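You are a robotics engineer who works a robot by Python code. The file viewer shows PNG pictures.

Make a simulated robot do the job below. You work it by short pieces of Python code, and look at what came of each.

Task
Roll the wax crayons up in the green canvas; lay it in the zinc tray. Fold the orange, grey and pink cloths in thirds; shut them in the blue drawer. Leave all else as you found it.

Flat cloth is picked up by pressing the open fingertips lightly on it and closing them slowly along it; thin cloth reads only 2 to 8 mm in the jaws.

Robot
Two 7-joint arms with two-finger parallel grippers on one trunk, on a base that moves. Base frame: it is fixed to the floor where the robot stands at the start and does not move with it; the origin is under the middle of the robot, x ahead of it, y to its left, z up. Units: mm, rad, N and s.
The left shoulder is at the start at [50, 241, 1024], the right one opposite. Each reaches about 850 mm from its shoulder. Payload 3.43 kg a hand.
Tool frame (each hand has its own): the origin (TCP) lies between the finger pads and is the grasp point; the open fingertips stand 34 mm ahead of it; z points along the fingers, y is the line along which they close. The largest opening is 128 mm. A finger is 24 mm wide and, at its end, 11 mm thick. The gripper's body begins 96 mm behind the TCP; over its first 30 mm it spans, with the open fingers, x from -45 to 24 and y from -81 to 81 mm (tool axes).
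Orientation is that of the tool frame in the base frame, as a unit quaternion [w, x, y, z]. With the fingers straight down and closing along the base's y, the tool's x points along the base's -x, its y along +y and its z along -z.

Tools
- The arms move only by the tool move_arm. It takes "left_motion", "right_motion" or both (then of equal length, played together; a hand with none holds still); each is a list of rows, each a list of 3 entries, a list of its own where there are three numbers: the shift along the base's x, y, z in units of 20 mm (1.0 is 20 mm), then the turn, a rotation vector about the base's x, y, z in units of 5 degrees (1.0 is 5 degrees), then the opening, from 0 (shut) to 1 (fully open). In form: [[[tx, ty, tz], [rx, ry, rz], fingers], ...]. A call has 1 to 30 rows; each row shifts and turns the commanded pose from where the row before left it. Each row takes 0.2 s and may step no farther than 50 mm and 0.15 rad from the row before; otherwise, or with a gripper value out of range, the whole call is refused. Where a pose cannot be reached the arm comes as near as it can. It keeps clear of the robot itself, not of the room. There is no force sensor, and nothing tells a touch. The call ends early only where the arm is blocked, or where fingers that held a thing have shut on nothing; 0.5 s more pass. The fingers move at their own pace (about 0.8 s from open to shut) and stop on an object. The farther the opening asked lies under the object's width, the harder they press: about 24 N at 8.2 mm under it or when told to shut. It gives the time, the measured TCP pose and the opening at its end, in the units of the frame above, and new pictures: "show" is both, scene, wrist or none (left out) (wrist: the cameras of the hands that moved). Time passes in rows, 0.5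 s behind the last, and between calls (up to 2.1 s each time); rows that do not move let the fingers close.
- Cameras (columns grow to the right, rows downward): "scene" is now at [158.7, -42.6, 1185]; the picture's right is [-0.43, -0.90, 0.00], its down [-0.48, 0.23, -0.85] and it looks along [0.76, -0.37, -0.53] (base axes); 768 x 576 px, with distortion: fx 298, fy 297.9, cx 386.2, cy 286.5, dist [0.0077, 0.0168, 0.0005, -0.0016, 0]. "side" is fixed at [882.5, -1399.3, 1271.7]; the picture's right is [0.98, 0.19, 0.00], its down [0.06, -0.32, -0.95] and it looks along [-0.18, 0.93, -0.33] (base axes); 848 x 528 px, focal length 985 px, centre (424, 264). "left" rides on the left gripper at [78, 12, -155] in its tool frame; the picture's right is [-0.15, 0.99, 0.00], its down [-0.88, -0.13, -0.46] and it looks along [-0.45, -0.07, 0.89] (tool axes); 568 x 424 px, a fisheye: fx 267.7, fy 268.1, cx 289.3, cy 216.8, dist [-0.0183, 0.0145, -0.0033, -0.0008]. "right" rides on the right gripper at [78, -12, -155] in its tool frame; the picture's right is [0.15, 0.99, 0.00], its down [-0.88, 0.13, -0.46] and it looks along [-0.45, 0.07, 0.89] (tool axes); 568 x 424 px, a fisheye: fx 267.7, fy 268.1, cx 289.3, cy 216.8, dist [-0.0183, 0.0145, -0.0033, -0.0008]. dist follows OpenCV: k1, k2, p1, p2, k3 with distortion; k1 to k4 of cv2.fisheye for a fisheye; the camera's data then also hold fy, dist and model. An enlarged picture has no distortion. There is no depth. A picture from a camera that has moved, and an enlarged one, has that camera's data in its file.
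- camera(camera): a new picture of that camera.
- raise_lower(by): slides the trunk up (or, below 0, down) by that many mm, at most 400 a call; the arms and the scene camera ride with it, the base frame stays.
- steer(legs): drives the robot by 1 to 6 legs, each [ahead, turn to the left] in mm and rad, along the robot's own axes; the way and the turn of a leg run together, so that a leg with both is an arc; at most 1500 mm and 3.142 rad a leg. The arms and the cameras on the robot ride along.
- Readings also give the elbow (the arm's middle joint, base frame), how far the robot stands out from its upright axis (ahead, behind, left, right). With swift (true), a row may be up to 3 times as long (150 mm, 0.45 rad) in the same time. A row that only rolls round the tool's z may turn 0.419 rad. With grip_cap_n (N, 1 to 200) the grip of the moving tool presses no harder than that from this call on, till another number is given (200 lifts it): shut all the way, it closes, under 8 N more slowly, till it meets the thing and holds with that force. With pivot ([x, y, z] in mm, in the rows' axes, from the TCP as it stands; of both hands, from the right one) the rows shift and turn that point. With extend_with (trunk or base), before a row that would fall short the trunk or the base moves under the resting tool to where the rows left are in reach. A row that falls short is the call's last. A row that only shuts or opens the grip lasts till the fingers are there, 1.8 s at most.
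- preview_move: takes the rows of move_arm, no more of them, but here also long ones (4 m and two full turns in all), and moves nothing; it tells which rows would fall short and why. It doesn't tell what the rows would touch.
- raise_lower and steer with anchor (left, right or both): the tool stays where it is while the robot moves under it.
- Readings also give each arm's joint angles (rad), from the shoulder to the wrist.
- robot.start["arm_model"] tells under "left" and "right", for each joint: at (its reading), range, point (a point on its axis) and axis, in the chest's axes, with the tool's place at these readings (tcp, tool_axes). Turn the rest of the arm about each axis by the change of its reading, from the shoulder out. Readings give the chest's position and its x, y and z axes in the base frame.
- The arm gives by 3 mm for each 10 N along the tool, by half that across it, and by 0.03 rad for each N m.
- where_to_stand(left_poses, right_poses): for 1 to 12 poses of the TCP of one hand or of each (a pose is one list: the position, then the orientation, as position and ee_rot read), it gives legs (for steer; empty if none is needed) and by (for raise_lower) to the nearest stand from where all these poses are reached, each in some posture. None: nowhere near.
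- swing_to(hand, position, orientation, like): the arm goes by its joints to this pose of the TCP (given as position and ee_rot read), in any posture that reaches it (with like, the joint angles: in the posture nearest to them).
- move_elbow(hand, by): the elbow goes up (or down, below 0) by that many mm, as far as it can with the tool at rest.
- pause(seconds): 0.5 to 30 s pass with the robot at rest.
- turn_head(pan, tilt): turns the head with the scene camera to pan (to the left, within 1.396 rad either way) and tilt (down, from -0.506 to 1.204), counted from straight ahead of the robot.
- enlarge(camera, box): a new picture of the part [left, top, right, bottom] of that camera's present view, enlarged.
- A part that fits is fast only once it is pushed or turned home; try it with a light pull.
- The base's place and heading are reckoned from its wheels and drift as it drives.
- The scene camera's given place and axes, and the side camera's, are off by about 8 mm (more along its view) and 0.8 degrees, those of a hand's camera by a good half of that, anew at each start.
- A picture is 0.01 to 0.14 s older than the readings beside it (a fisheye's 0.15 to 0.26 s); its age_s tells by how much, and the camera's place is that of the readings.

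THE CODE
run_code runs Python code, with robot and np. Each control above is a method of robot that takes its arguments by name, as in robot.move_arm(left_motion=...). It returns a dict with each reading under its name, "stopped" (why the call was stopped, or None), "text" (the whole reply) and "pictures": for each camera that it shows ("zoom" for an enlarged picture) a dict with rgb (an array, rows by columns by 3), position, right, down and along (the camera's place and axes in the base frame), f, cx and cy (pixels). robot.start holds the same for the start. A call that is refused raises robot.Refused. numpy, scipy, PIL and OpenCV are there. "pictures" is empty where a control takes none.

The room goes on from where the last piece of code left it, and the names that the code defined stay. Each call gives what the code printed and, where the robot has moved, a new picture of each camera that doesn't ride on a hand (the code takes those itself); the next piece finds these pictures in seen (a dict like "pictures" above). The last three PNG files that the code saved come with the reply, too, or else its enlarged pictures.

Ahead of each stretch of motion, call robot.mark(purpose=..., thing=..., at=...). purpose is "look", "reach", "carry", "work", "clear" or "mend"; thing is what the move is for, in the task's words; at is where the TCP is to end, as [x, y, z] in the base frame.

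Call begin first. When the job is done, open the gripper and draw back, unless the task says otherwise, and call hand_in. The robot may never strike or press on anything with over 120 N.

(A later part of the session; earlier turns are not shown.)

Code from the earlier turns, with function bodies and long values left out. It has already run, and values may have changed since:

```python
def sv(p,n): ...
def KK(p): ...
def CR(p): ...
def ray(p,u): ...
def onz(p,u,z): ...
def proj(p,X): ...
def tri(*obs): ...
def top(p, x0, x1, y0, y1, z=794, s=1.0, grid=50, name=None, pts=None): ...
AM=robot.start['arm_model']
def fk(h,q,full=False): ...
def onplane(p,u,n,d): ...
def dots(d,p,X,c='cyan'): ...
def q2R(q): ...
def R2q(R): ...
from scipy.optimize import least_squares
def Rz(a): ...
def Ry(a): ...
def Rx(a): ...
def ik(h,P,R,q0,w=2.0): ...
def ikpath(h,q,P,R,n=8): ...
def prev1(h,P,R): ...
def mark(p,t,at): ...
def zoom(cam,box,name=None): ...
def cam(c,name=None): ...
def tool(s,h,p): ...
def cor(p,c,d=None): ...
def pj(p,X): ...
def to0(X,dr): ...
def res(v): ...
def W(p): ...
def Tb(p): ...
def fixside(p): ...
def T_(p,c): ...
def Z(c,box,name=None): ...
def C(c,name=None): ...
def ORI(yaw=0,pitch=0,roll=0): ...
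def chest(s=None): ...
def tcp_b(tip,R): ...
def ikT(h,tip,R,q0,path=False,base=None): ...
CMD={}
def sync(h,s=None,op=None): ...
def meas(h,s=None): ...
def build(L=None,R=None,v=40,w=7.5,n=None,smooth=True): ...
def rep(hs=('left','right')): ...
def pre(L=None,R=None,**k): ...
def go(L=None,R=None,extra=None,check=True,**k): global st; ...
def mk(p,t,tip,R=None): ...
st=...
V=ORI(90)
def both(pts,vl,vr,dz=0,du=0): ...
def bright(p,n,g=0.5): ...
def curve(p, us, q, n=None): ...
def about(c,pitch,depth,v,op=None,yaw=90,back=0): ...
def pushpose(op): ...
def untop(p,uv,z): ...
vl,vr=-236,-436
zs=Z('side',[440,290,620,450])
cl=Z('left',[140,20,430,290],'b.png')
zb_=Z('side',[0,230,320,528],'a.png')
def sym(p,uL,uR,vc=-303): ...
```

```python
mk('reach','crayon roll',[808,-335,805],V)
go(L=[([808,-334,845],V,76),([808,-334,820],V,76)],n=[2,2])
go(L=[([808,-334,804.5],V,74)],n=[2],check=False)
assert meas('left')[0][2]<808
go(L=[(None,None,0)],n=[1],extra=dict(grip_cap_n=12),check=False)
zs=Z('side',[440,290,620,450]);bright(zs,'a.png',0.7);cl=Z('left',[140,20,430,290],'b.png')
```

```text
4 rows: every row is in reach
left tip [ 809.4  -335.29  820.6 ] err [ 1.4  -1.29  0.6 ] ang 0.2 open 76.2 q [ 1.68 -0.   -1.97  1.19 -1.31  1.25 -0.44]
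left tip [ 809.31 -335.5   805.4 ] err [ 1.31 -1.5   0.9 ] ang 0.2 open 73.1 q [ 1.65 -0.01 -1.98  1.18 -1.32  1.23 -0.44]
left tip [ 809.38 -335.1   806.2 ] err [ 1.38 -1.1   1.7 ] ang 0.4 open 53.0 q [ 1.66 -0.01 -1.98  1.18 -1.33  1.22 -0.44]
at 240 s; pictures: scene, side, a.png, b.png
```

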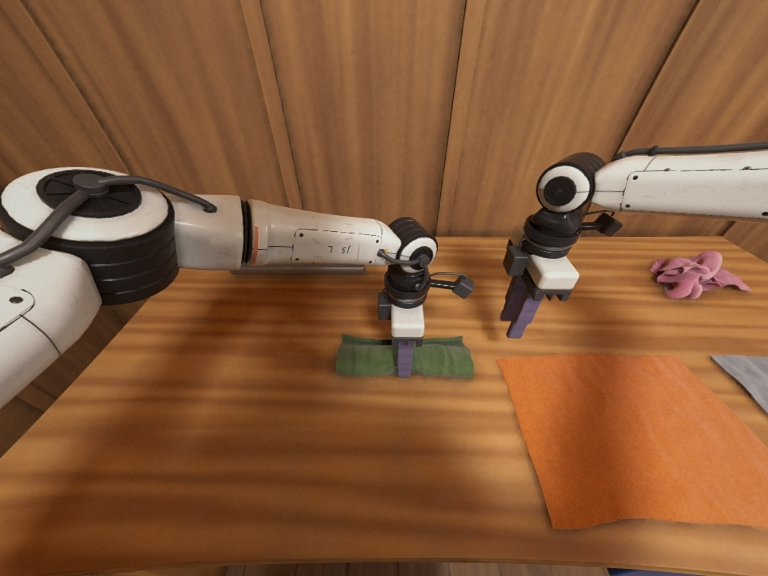

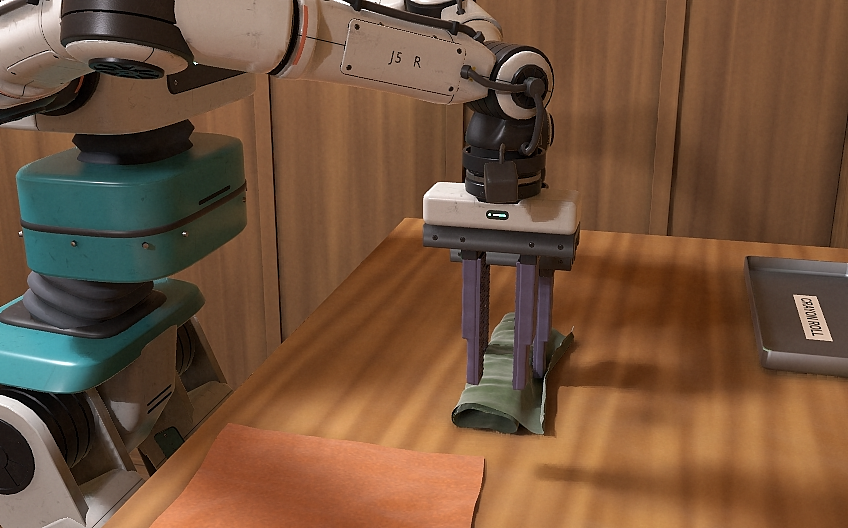

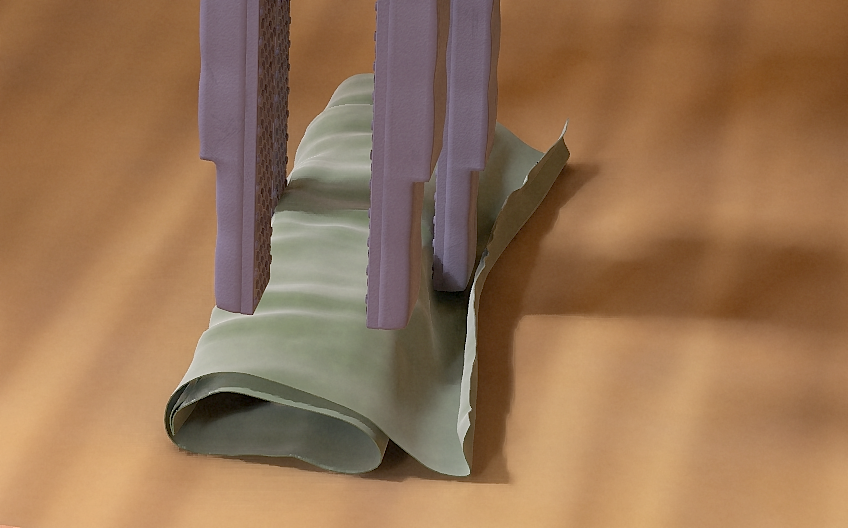

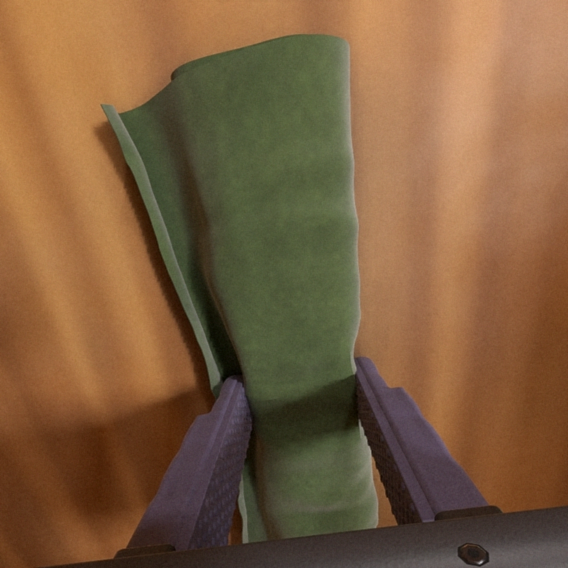

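```python
ps=C('scene','scene.png'); pd=C('side','side.png'); pl=C('left','left.png')
```

```text
at 240 s; pictures: scene.png, side.png, left.png
```

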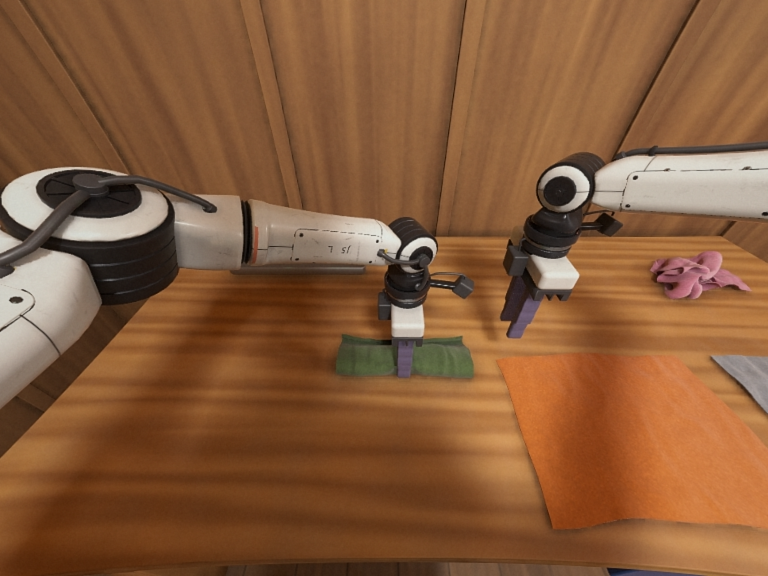

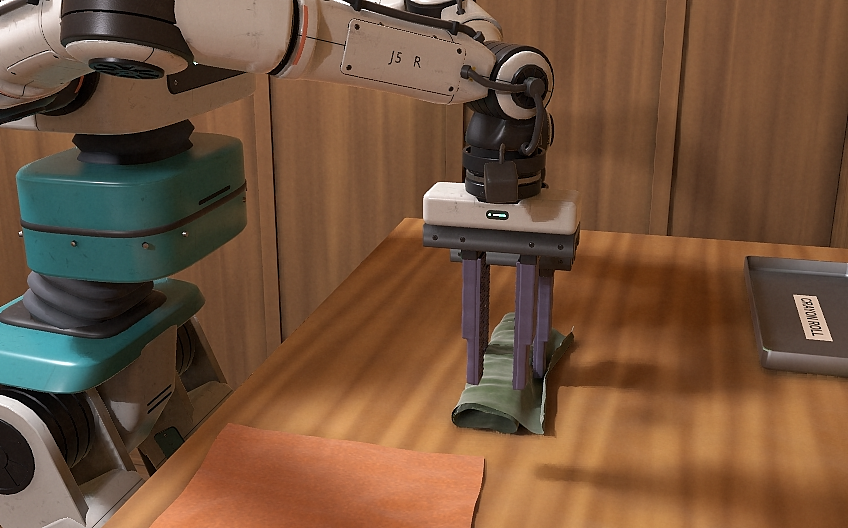

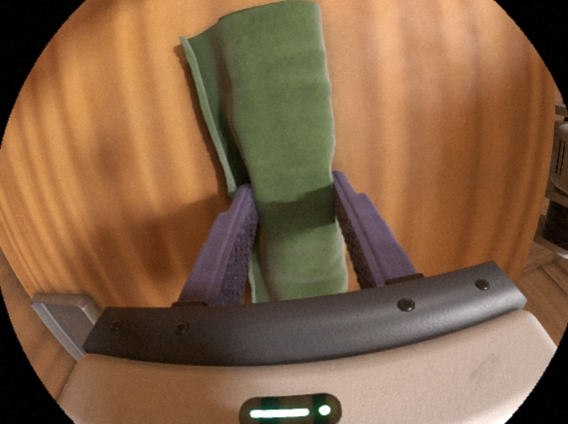

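```python
z1=Z('side',[420,290,610,450],'z1.png')
print(CMD['left'][2],CMD['right'][2])
ql=np.array(st['left_joint angles']);qr=np.array(st['right_joint angles'])
print(np.array(AM['left']['range']).T); print(np.array(AM['right']['range']).T)
c,A=chest()
for adv in (0,100,135):
    b=(c+A[:,0]*adv,A)
    for yaw,pit,u,z in [(270,30,1182,835),(270,20,1160,820),(270,10,1140,808),(90,30,1182,835),(90,10,1140,808),(90,-20,1140,830)]:
        q=ql.copy()
        if yaw==270: q,e=ikT('left',(809,-300,860),ORI(180),q,path=True)
        q,e=ikT('left',(850,-200,880),ORI(yaw),q,path=True)
        q,e=ikT('left',(u,-64,z),ORI(yaw,pit),q,path=True,base=b)
        print(adv,yaw,pit,u,z,np.round(q,2),round(e,1))
```

```text
0.0 30.0
[[-1.15 -0.4  -2.57  0.03 -2.86 -2.01 -3.  ]
 [ 2.97  2.57  2.57  2.51  2.86  2.01  3.  ]]
[[-1.15 -0.4  -2.57  0.03 -2.86 -2.01 -3.  ]
 [ 2.97  2.57  2.57  2.51  2.86  2.01  3.  ]]
0 270 30 1182 835 [ 1.44  0.06 -2.17  0.13 -1.04  0.66  1.66] 60.6
0 270 20 1160 820 [ 1.45  0.06 -2.17  0.13 -1.03  0.79  1.65] 71.5
0 270 10 1140 808 [ 1.45  0.06 -2.17  0.13 -1.02  0.91  1.64] 85.9
0 90 30 1182 835 [ 1.42  0.06 -1.86  0.13 -1.36  0.68 -1.47] 60.6
0 90 10 1140 808 [ 1.44  0.06 -1.87  0.13 -1.32  0.93 -1.49] 85.8
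0 90 -20 1140 830 [ 1.5   0.06 -1.85  0.13 -1.32  1.18 -1.5 ] 171.5
100 270 30 1182 835 [ 1.63  0.24 -2.31  0.64 -1.12  0.72  1.95] 0.0
100 270 20 1160 820 [ 1.5   0.08 -2.22  0.19 -0.97  1.03  1.66] 0.4
100 270 10 1140 808 [ 1.48  0.05 -2.22  0.13 -0.94  1.16  1.63] 17.0
100 90 30 1182 835 [ 1.54  0.29 -1.96  0.64 -1.47  0.83 -1.15] 0.0
100 90 10 1140 808 [ 1.46  0.06 -1.9   0.13 -1.27  1.18 -1.5 ] 17.0
100 90 -20 1140 830 [ 1.51  0.06 -1.87  0.13 -1.29  1.42 -1.5 ] 105.8
135 270 30 1182 835 [ 1.77  0.34 -2.42  0.98 -1.25  0.62  2.19] 0.0
135 270 20 1160 820 [ 1.7   0.3  -2.33  0.81 -1.09  0.85  1.99] 0.0
135 270 10 1140 808 [ 1.59  0.19 -2.27  0.48 -0.97  1.12  1.78] 0.0
135 90 30 1182 835 [ 1.63  0.44 -2.04  0.98 -1.6   0.79 -0.91] 0.0
135 90 10 1140 808 [ 1.52  0.22 -1.94  0.48 -1.3   1.19 -1.32] 0.0
135 90 -20 1140 830 [ 1.51  0.06 -1.9   0.13 -1.25  1.5  -1.51] 83.2
at 240 s; pictures: z1.png
```

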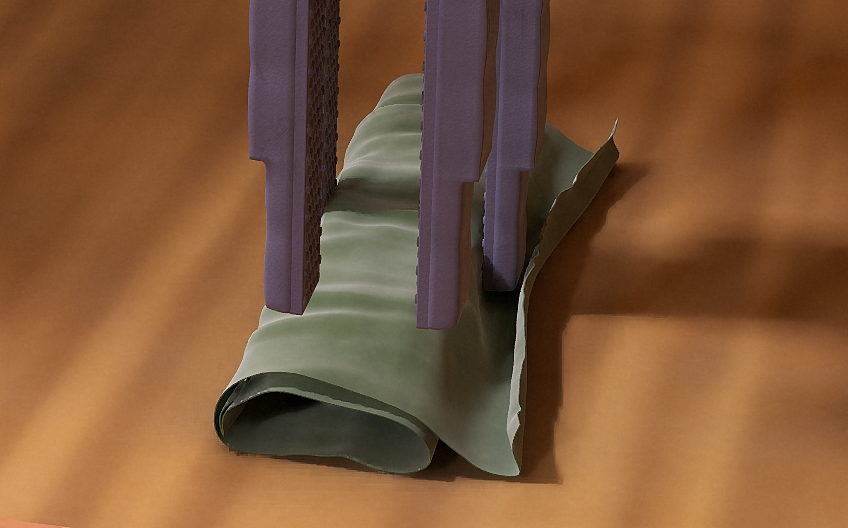

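```python
mk('carry','crayon roll',(830,-290,865),ORI(90))
go(L=[((809,-335,822),ORI(90),0),((830,-290,865),ORI(90),0)],R=[((815,-560,893),ORI(80),30),((720,-630,900),ORI(45),30)],n=[3,6],extra=dict(grip_cap_n=12))
z1=Z('side',[400,250,640,450],'z1.png'); pl=C('left','left.png')
```

```text
9 rows: every row is in reach
left tip [ 831.04 -290.81  866.1 ] err [ 1.04 -0.81  1.1 ] ang 0.3 open 53.2 q [ 1.76  0.12 -1.93  1.23 -1.28  1.32 -0.53]
right tip [ 719.88 -629.84  900.1 ] err [-0.12  0.16  0.1 ] ang 0.5 open 29.6 q [ 2.12  1.13 -2.17  1.97  1.75 -1.39 -0.04]
at 243 s; pictures: scene, side, z1.png, left.png
```

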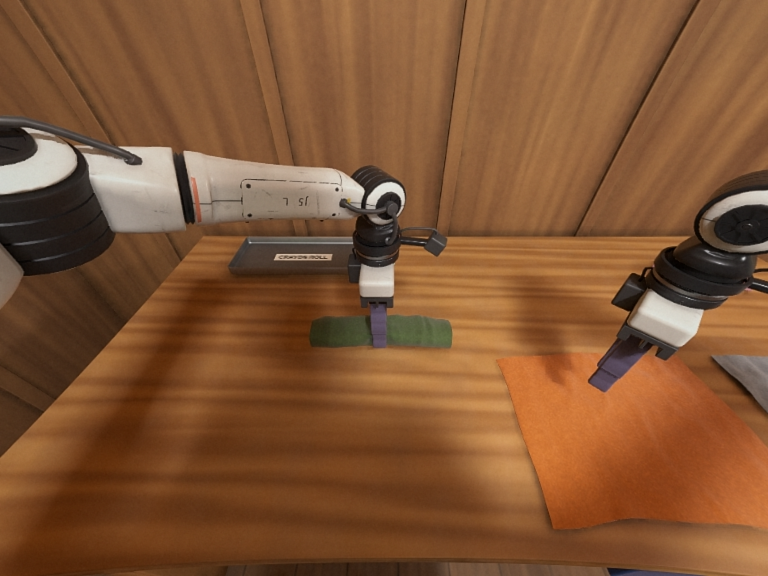

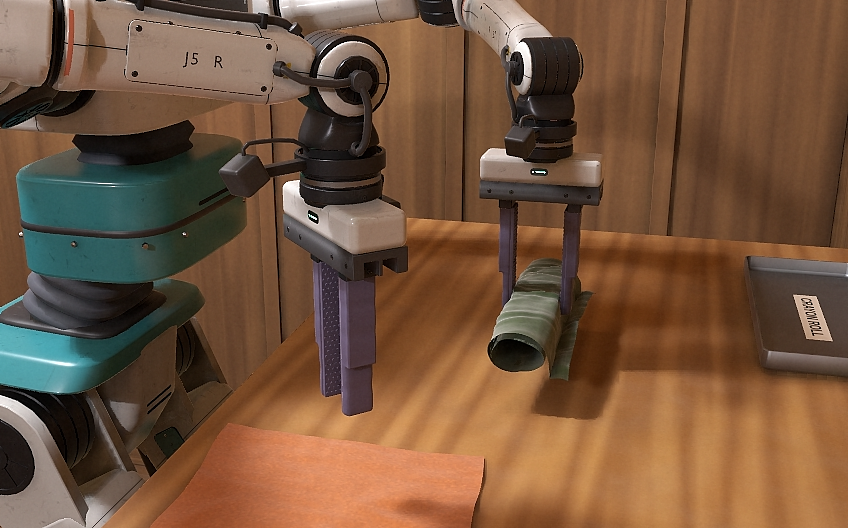

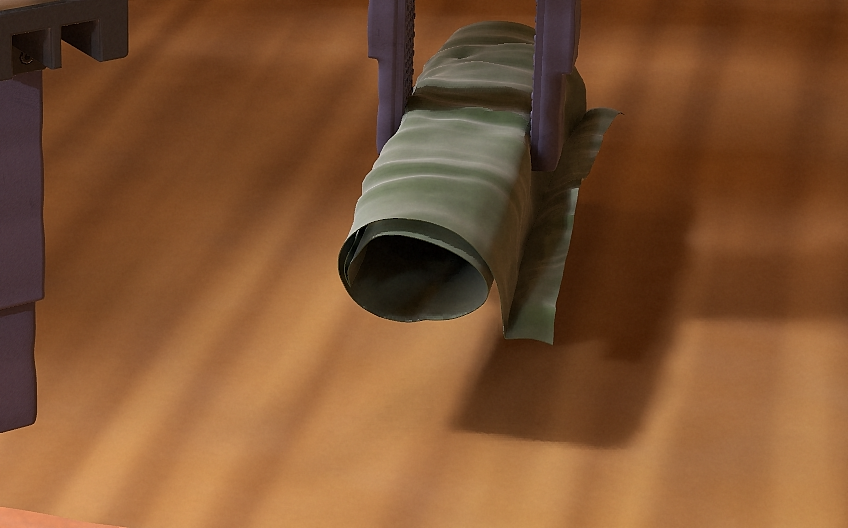

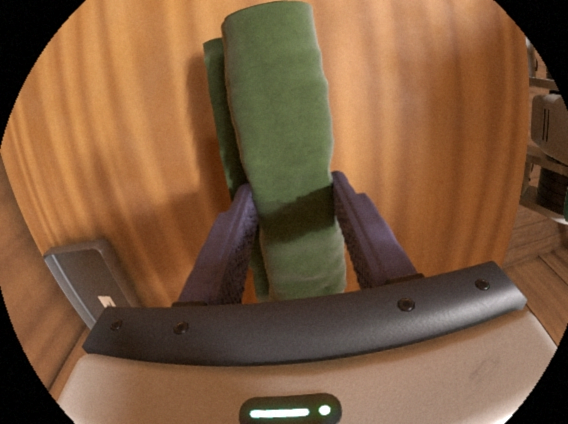

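```python
vend=-290-132
for nm,px in dict(crease=(505,338),hem=(553,344),bottom=(420,321),near=(338,272),far=(492,280),top=(400,219)).items():
    print(nm,onplane(z1,[px],np.array([0,1,0]),vend))
for nm,px in dict(fartip=(545,170),hem_mid=(583,180)).items():
    print(nm,onplane(z1,[px],np.array([0,1,0]),-302))
print(onplane(z1,[(622,112)],np.array([0,1,0]),-160))
ps=Z('scene',[210,210,400,300],'zs.png')
z2=Z('side',[700,230,848,400],'z2.png')
```

```text
crease [ 865.01 -422.    842.23]
hem [ 883.43 -422.    841.87]
bottom [ 831.91 -422.    845.56]
near [ 799.27 -422.    862.62]
far [ 859.06 -422.    865.88]
top [ 822.89 -422.    887.32]
fartip [ 865.23 -302.    865.72]
hem_mid [ 881.4  -302.    862.77]
[ 886.14 -160.    843.03]
at 243 s; pictures: zs.png, z2.png
```

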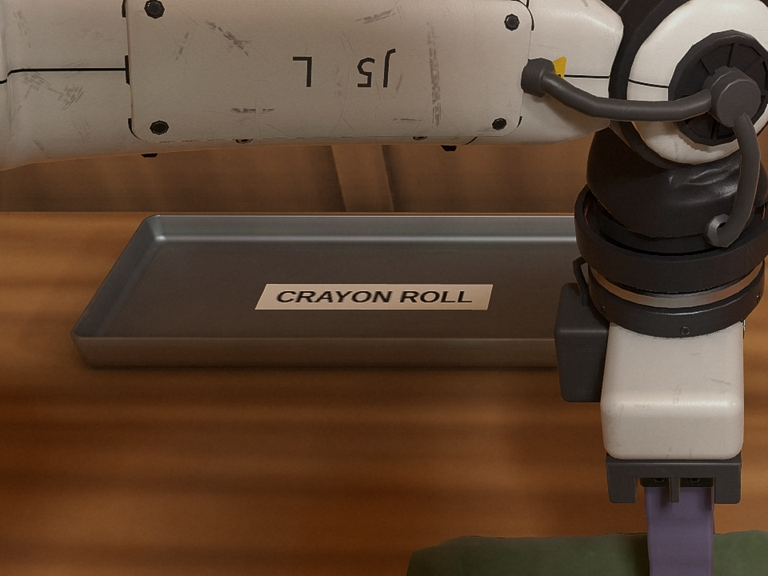

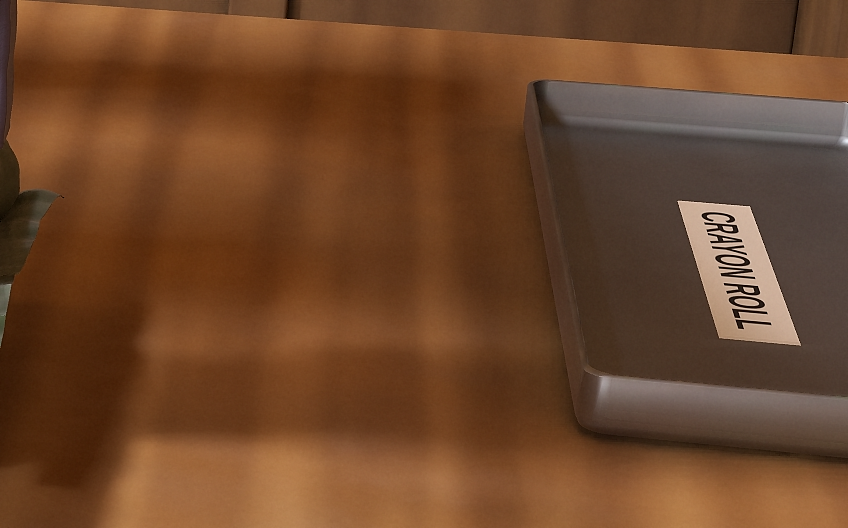

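```python
mk('carry','crayon roll',(965,-292,865),ORI(90))
st=robot.steer(legs=[[135,0]]); print(st['text'])
sync('left',op=0);sync('right',op=30);rep()
pd=C('side');ps=C('scene')
```

```text
t: 248.3
left_position: [915.9, -352.6, 899.9]
left_ee_rot: [-0.001, -0.681, 0.732, -0.002]
left_opening: 53.0
left_joint angles: [1.756, 0.117, -1.929, 1.23, -1.278, 1.319, -0.527]
left_elbow: [770.0, -98.0, 1203.0]
right_position: [782.1, -684.0, 934.1]
right_ee_rot: [0.0, -0.351, 0.936, 0.003]
right_opening: 29.6
right_joint angles: [2.117, 1.129, -2.175, 1.965, 1.747, -1.391, -0.038]
right_elbow: [540.0, -856.0, 1220.0]
trunk travel left (down, up): [-324.0, 77.0]
robot x, y, heading: [396.3, -334.8, -0.069]
stands out: [580.0, 280.0, 330.0, 580.0]
chest position: [395.8, -330.1, 1153.1]
chest axes: [[0.9974, -0.0721, -0.0001], [0.0721, 0.9974, 0.0], [0.0001, 0.0, 1.0]]
head pan, tilt: [-0.002, 0.723]
stopped in leg 1: the robot was blocked (the scanner: something stands in the base's way); the commanded pose is now the measured one
left tip [ 937.31 -291.27  865.9 ] err [0. 0. 0.] ang 0.0 open 53.0 q [ 1.76  0.12 -1.93  1.23 -1.28  1.32 -0.53]
right tip [ 825.63 -630.48  900.1 ] err [0. 0. 0.] ang 0.0 open 29.6 q [ 2.12  1.13 -2.17  1.97  1.75 -1.39 -0.04]
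at 248 s; pictures: scene, side
```

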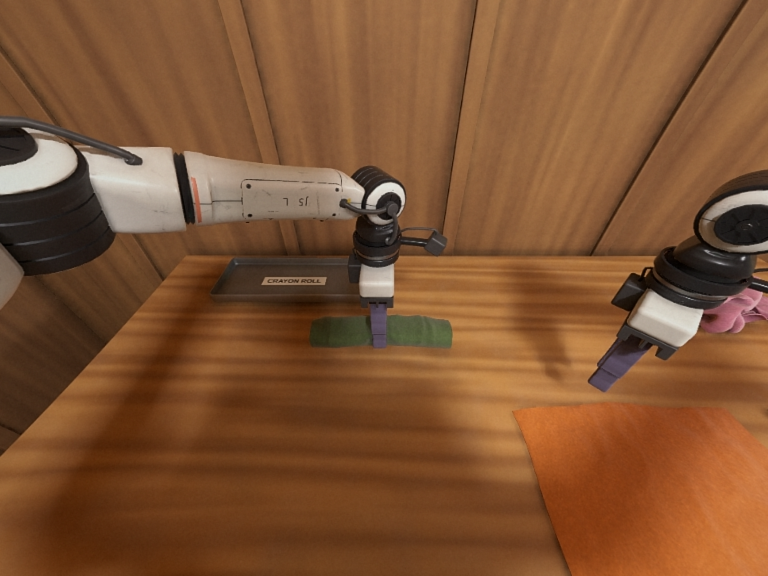

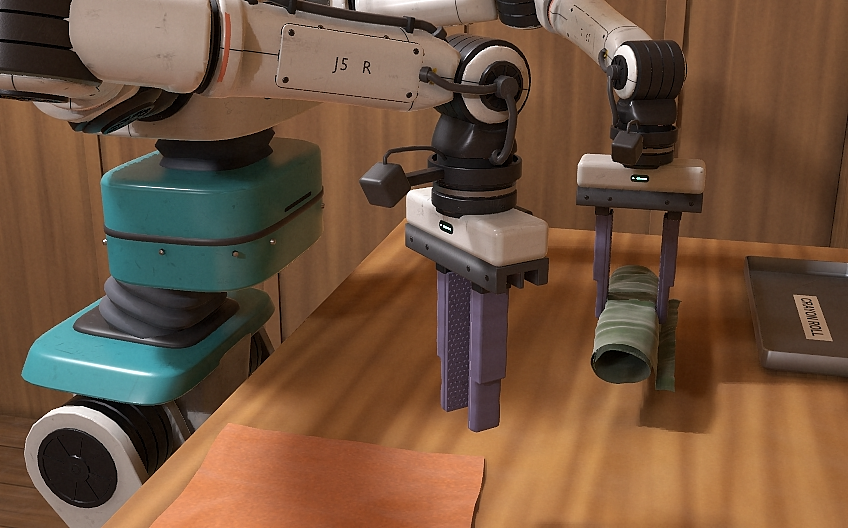

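```python
zs=Z('scene',[195,225,395,325],'zs.png')
z1=Z('side',[560,260,700,410],'z1.png')
ql=np.array(st['left_joint angles'])
for yaw,pit,u,z in [(270,35,1185,850),(270,30,1170,830),(270,20,1150,818),(270,15,1142,814),(270,12,1142,812),(270,12,1138,812),(270,10,1135,811)]:
    q,e=ikT('left',(960,-200,880),ORI(180),ql,path=True)
    q,e=ikT('left',(1000,-100,880),ORI(yaw),q,path=True)
    q,e=ikT('left',(u,-64,z),ORI(yaw,pit),q,path=True)
    print(yaw,pit,u,z,np.round(q,2),round(e,1))
p,R_=meas('left')
for s in (-1,1):
    print('proj finger outer corner',pj(z1,p+R_[:,1]*s*(26.5+11)+np.array([0,-12,0])), pj(z1,p+R_[:,1]*s*(26.5)+np.array([0,-12,0])))
```

```text
270 35 1185 850 [ 1.74  0.32 -2.38  0.89 -1.3   0.58  2.19] 0.0
270 30 1170 830 [ 1.7   0.31 -2.34  0.84 -1.22  0.67  2.1 ] 0.0
270 20 1150 818 [ 1.62  0.23 -2.26  0.59 -1.07  0.92  1.87] 0.0
270 15 1142 814 [ 1.53  0.12 -2.22  0.31 -0.99  1.09  1.72] 0.1
270 12 1142 812 [ 1.48  0.06 -2.2   0.13 -0.97  1.17  1.63] 7.5
270 12 1138 812 [ 1.48  0.06 -2.2   0.13 -0.96  1.18  1.63] 4.8
270 10 1135 811 [ 1.48  0.06 -2.2   0.13 -0.96  1.2   1.63] 8.9
proj finger outer corner [551.68 224.89] [515.36 221.53]
proj finger outer corner [307.61 202.33] [342.9 205.6]
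at 248 s; pictures: zs.png, z1.png
```

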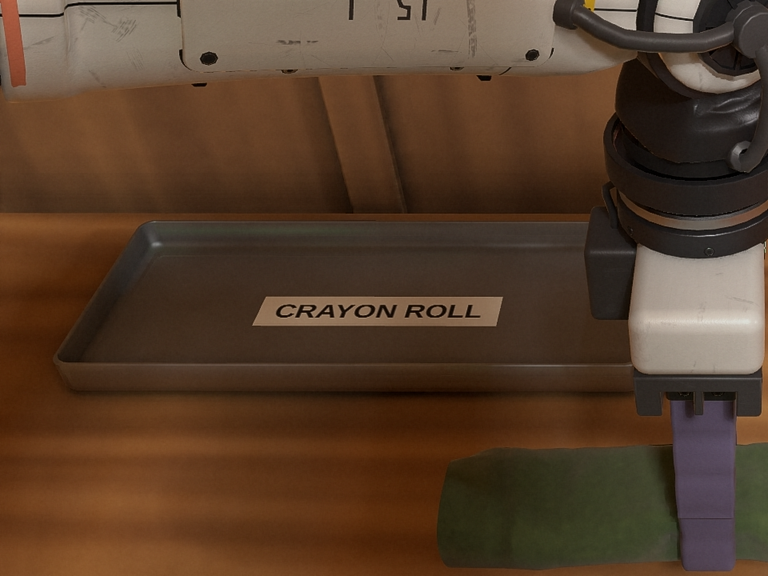

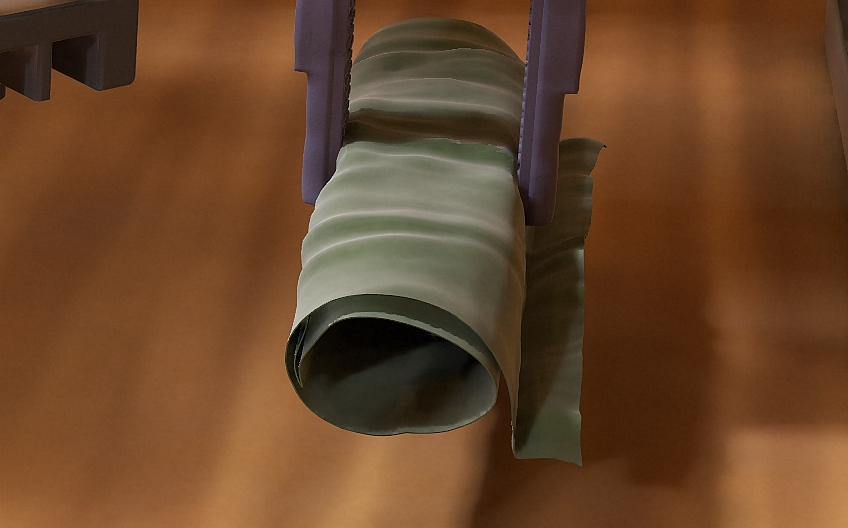

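```python
z2=Z('side',[720,240,848,390],'z2.png')
print(z2['rgb'].shape)
for nm,px in dict(rimNL=(54,357),rimN=(350,364),rimN2=(620,364),rimFL=(143,222),rimF=(400,221)).items(): print(nm,onz(zs,[px],820))
for nm,px in dict(lNL=(252,326),lFL=(266,296),lFR=(503,296),lNR=(497,326)).items(): print(nm,onz(zs,[px],801))
```

```text
(528, 848, 3)
rimNL [1090.04  113.94  820.  ]
rimN [1085.73  -68.63  820.  ]
rimN2 [1087.5  -233.19  820.  ]
rimFL [1229.73  113.63  820.  ]
rimF [1233.13  -66.43  820.  ]
lNL [1141.59   14.1   801.  ]
lFL [1172.38   14.4   801.  ]
lFR [1174.21 -145.82  801.  ]
lNR [1143.38 -146.65  801.  ]
at 248 s; pictures: z2.png
```

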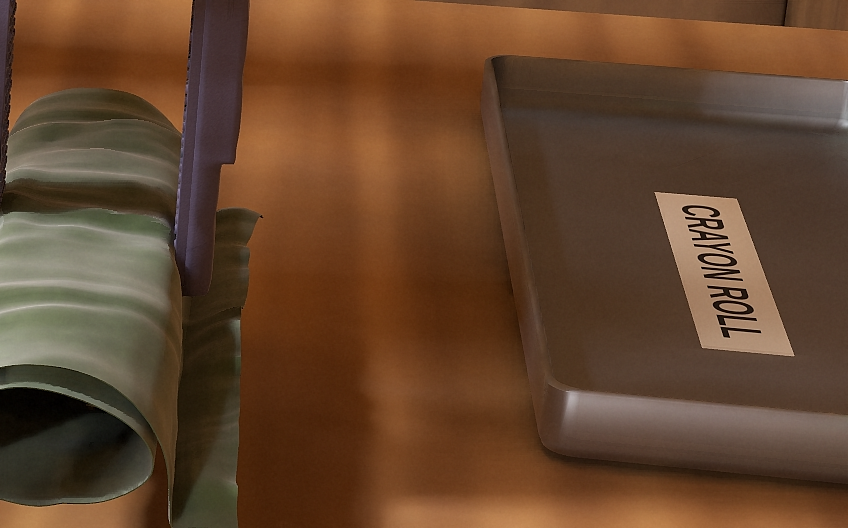

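```python
for nm,a,b in [('lNL',(252,326),(654,192)),('lFL',(266,296),(737,198)),('lFR',(503,296),(794,356)),('lNR',(497,326),(701,348)),('rimNL',(55,358),(486,60))]:
    print(nm,tri((zs,a),(z2,b)))
print(onz(z2,[(548,378)],820),onz(z2,[(517,220)],820),onz(z2,[(700,400)],820))
# geometry of near fingertip / hem edge / roll for a pose
def geo(u,z,p):
    a=np.radians(p);zt=np.array([np.sin(a),-np.cos(a)]);yt=np.array([np.cos(a),np.sin(a)])  # yt: toward far finger
    c=np.array([u,z]);ni=c-26.5*yt
    return dict(near_in=ni,near_out=ni-11*yt,crease=ni+24*zt-3*yt,hem=ni+24*zt-21*yt,cr_near=c-17*yt-2*zt,cr_far=c+17*yt-2*zt,far_out=c+37.5*yt)
for w in [(1180,860,38),(1180,849,38),(1172,845,36),(1160,835,30),(1150,825,23),(1141,815,16)]:
    print(w,{k:np.round(v,0) for k,v in geo(*w).items()})
```

```text
lNL (array([1141.26,   13.92,  801.24]), array([0.04, 0.04]))
lFL (array([1171.61,   14.  ,  801.57]), array([0.06, 0.06]))
lFR (array([1172.7 , -146.23,  801.88]), array([0.3, 0.3]))
lNR (array([1142.31, -146.95,  801.79]), array([0.12, 0.12]))
rimNL (array([1082.85,  108.54,  822.38]), array([2.64, 2.64]))
[1084.51 -232.19  820.  ] [1083.08  -83.49  820.  ] [1130.59 -238.55  820.  ]
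(1180, 860, 38) {'near_in': array([1159.,  844.]), 'near_out': array([1150.,  837.]), 'crease': array([1172.,  823.]), 'hem': array([1157.,  812.]), 'cr_near': array([1165.,  851.]), 'cr_far': array([1192.,  872.]), 'far_out': array([1210.,  883.])}
(1180, 849, 38) {'near_in': array([1159.,  833.]), 'near_out': array([1150.,  826.]), 'crease': array([1172.,  812.]), 'hem': array([1157.,  801.]), 'cr_near': array([1165.,  840.]), 'cr_far': array([1192.,  861.]), 'far_out': array([1210.,  872.])}
(1172, 845, 36) {'near_in': array([1151.,  829.]), 'near_out': array([1142.,  823.]), 'crease': array([1162.,  808.]), 'hem': array([1148.,  798.]), 'cr_near': array([1157.,  837.]), 'cr_far': array([1185.,  857.]), 'far_out': array([1202.,  867.])}
(1160, 835, 30) {'near_in': array([1137.,  822.]), 'near_out': array([1128.,  816.]), 'crease': array([1146.,  799.]), 'hem': array([1131.,  790.]), 'cr_near': array([1144.,  828.]), 'cr_far': array([1174.,  845.]), 'far_out': array([1192.,  854.])}
(1150, 825, 23) {'near_in': array([1126.,  815.]), 'near_out': array([1115.,  810.]), 'crease': array([1132.,  791.]), 'hem': array([1116.,  784.]), 'cr_near': array([1134.,  820.]), 'cr_far': array([1165.,  833.]), 'far_out': array([1185.,  840.])}
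(1141, 815, 16) {'near_in': array([1116.,  808.]), 'near_out': array([1105.,  805.]), 'crease': array([1119.,  784.]), 'hem': array([1102.,  779.]), 'cr_near': array([1124.,  812.]), 'cr_far': array([1157.,  822.]), 'far_out': array([1177.,  825.])}
at 248 s; pictures: none, as the robot has not moved
```

```python
mk('carry','crayon roll',(1182,-64,862),ORI(270,38))
go(L=[((985,-190,882),ORI(180,0),0),((1060,-95,888),ORI(258,10),0),((1182,-64,862),ORI(270,38),0)],w=8.2,extra=dict(grip_cap_n=12))
z2=Z('side',[700,200,848,390],'z2.png'); pl=C('left','left.png')
```

```text
26 rows: every row is in reach
left tip [1181.53  -64.63  861.66] err [-0.47 -0.63 -0.34] ang 0.3 open 52.9 q [ 1.7   0.43 -2.16  1.01 -1.66  0.64  2.36]
at 255 s; pictures: scene, side, z2.png, left.png
```

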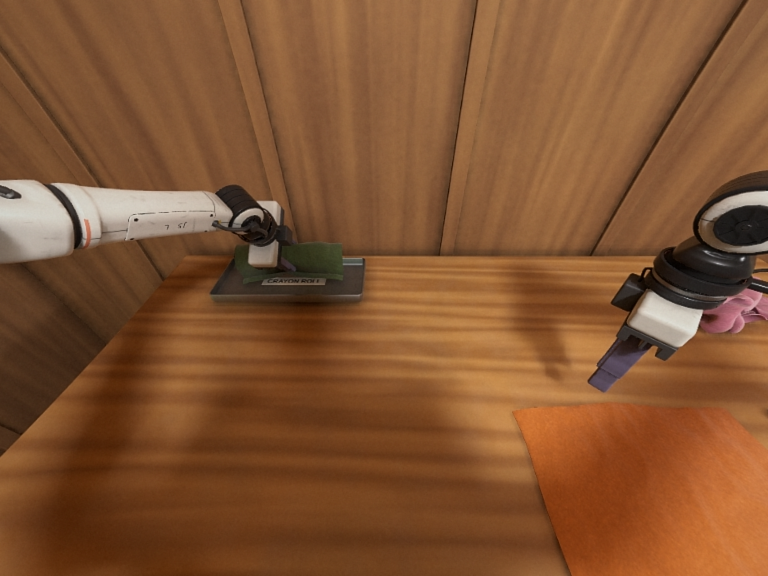

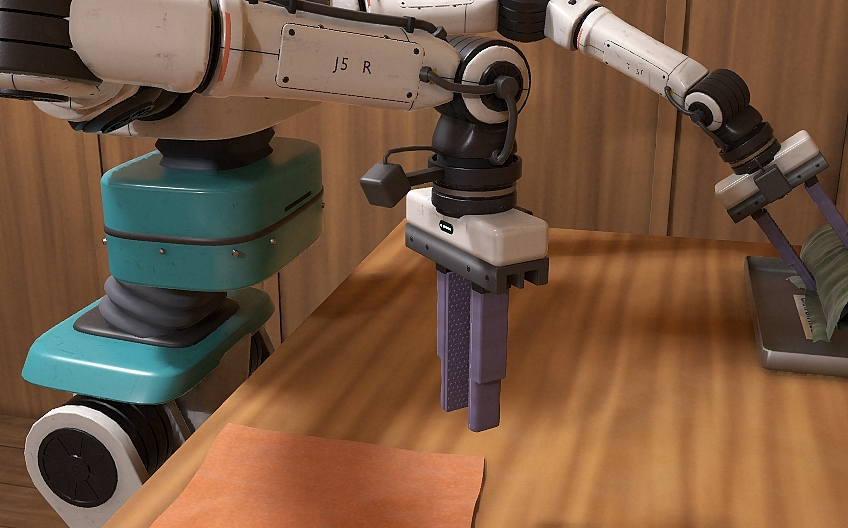

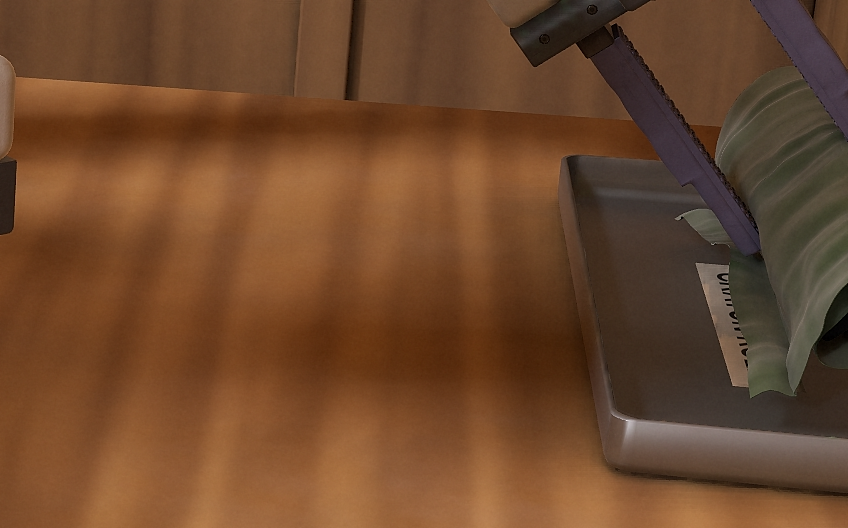

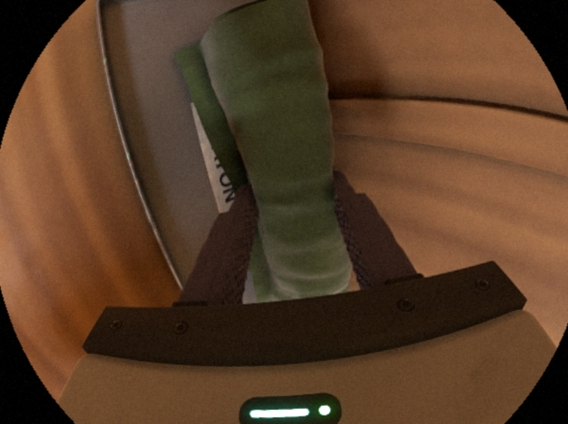

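```python
z2=Z('side',[765,255,848,355],'z2.png'); bright(z2,'z2.png',0.7) if False else None
zs=Z('scene',[215,215,375,315],'zs.png')
```

```text
at 255 s; pictures: z2.png, zs.png
```

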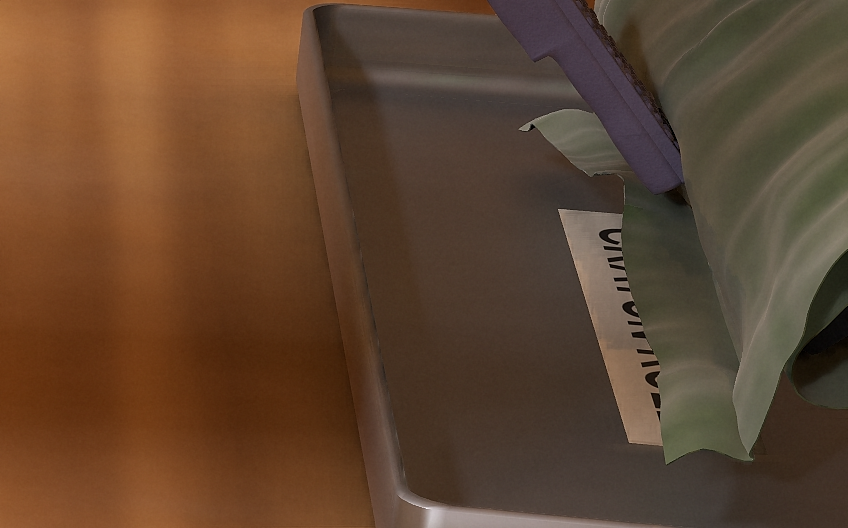

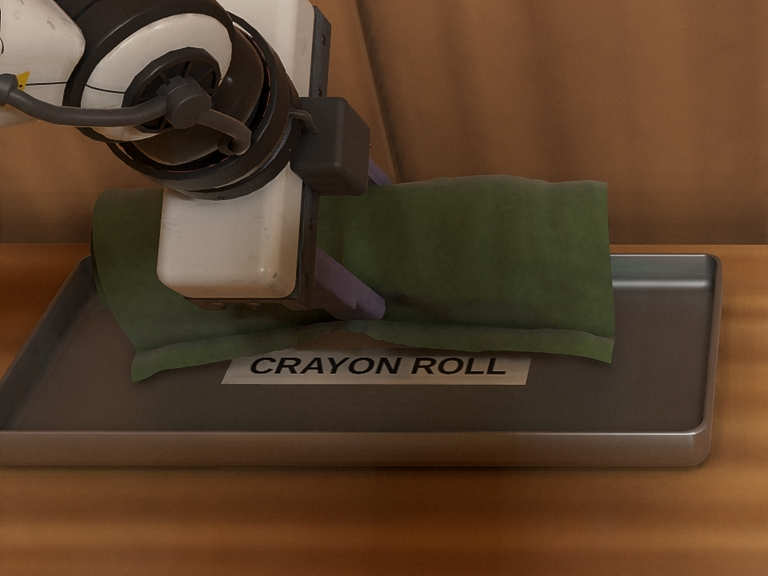

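```python
for nm,a,b in [('hemR',(612,363),(667,463)),('creaseR',(615,335),(752,460)),('hemL',(132,381),(519,129)),('hemM',(345,330),(623,180))]:
    print(nm,tri((zs,a),(z2,b)))
print(onplane(z2,[(622,240),(636,320),(660,370)],np.array([0,1,0]),-100))
```

```text
hemR (array([1144.14, -192.96,  815.85]), array([0.09, 0.09]))
creaseR (array([1161.95, -192.97,  819.11]), array([0.69, 0.69]))
hemL (array([1134.82,   55.95,  808.45]), array([0.4, 0.4]))
hemM (array([1146.3 ,  -57.41,  834.86]), array([0.02, 0.02]))
[[1141.89 -100.    834.42]
 [1147.35 -100.    814.59]
 [1154.17 -100.    802.46]]
at 255 s; pictures: none, as the robot has not moved
```

```python
def nc(u,z,p): 
    a=np.radians(p); return ((u+26.5*np.cos(a),-64,z+26.5*np.sin(a)),ORI(270,p),0)
mk('carry','crayon roll',nc(1116,808,16)[0],ORI(270,16))
go(L=[nc(1162,833,40),nc(1150,822,38),nc(1134,814,32),nc(1122,810.5,24),nc(1115,808,16)],n=[2,2,3,3,3],extra=dict(grip_cap_n=12))
z2=Z('side',[750,255,848,365],'z2.png'); zs=Z('scene',[215,215,375,315],'zs.png'); pl=C('left','left.png')
```

```text
13 rows: every row is in reach
left tip [1141.17  -64.85  818.82] err [ 0.69 -0.85  3.52] ang 0.2 open 52.9 q [ 1.52  0.21 -1.92  0.45 -1.33  1.1   1.81]
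at 258 s; pictures: scene, side, z2.png, zs.png, left.png
```

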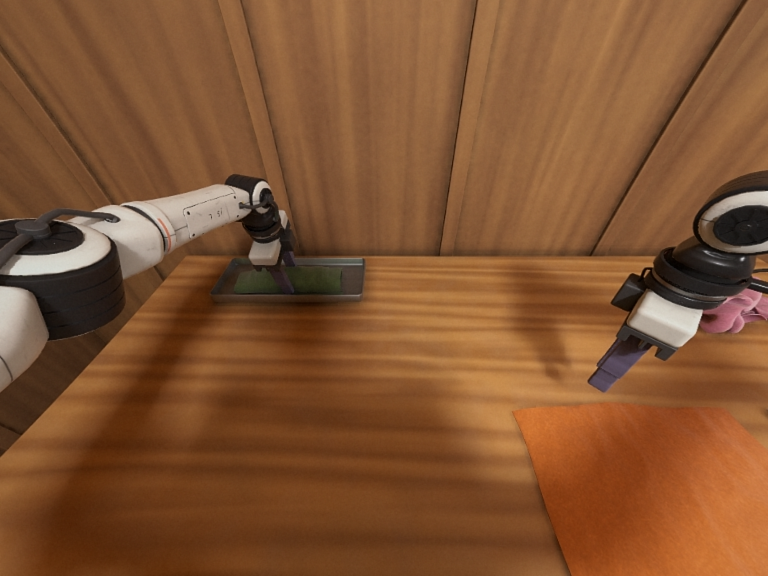

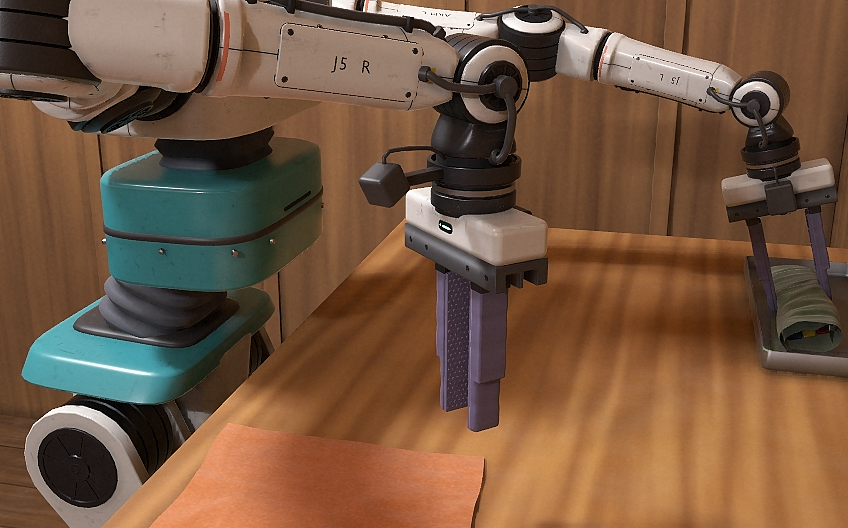

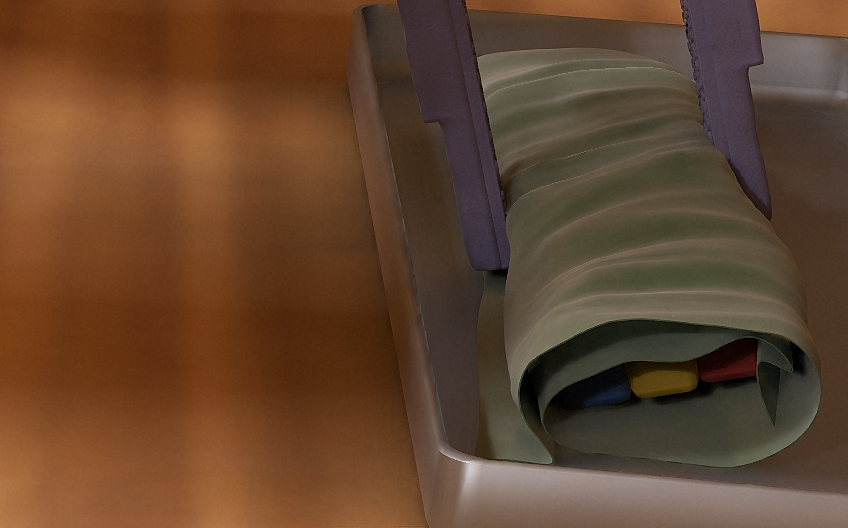

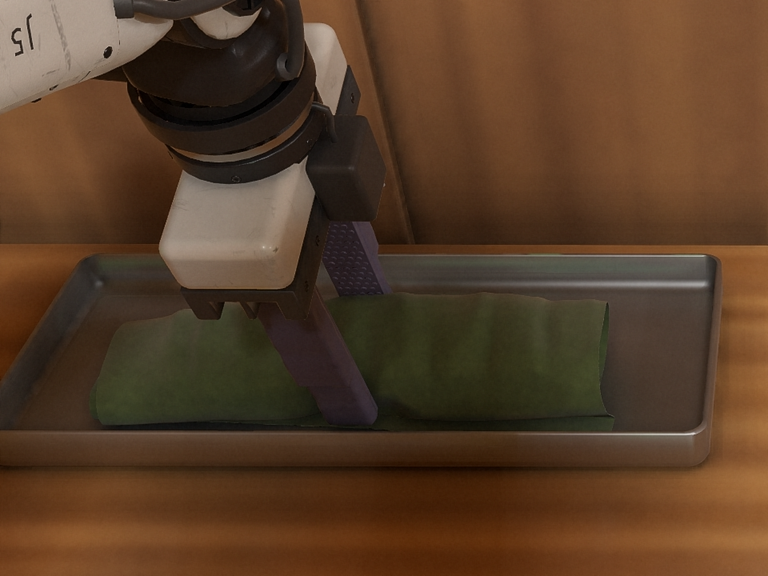

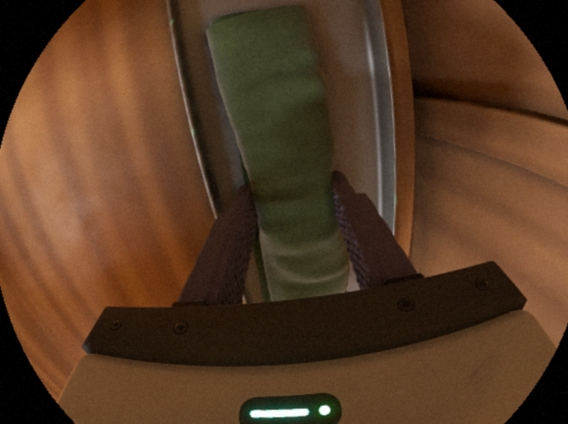

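```python
R_=ORI(270,16);p0=np.array([1140.5,-64,818.5])
mk('clear','crayon roll',(1040,-120,905),ORI(245,5))
go(L=[(p0,R_,64),(p0,R_,64),(p0-50*R_[:,2],R_,66),((1040,-120,905),ORI(245,5),50)],n=[3,1,4,4],extra=dict(grip_cap_n=200))
z2=Z('side',[750,255,848,365],'z2.png'); zs=Z('scene',[205,215,375,315],'zs.png'); pl=C('left','left.png')
```

```text
12 rows: every row is in reach
left tip [1039.94 -119.38  905.14] err [-0.06  0.62  0.14] ang 0.5 open 50.5 q [ 1.77  0.38 -1.92  1.03 -1.32  1.37  1.75]
at 261 s; pictures: scene, side, z2.png, zs.png, left.png
```

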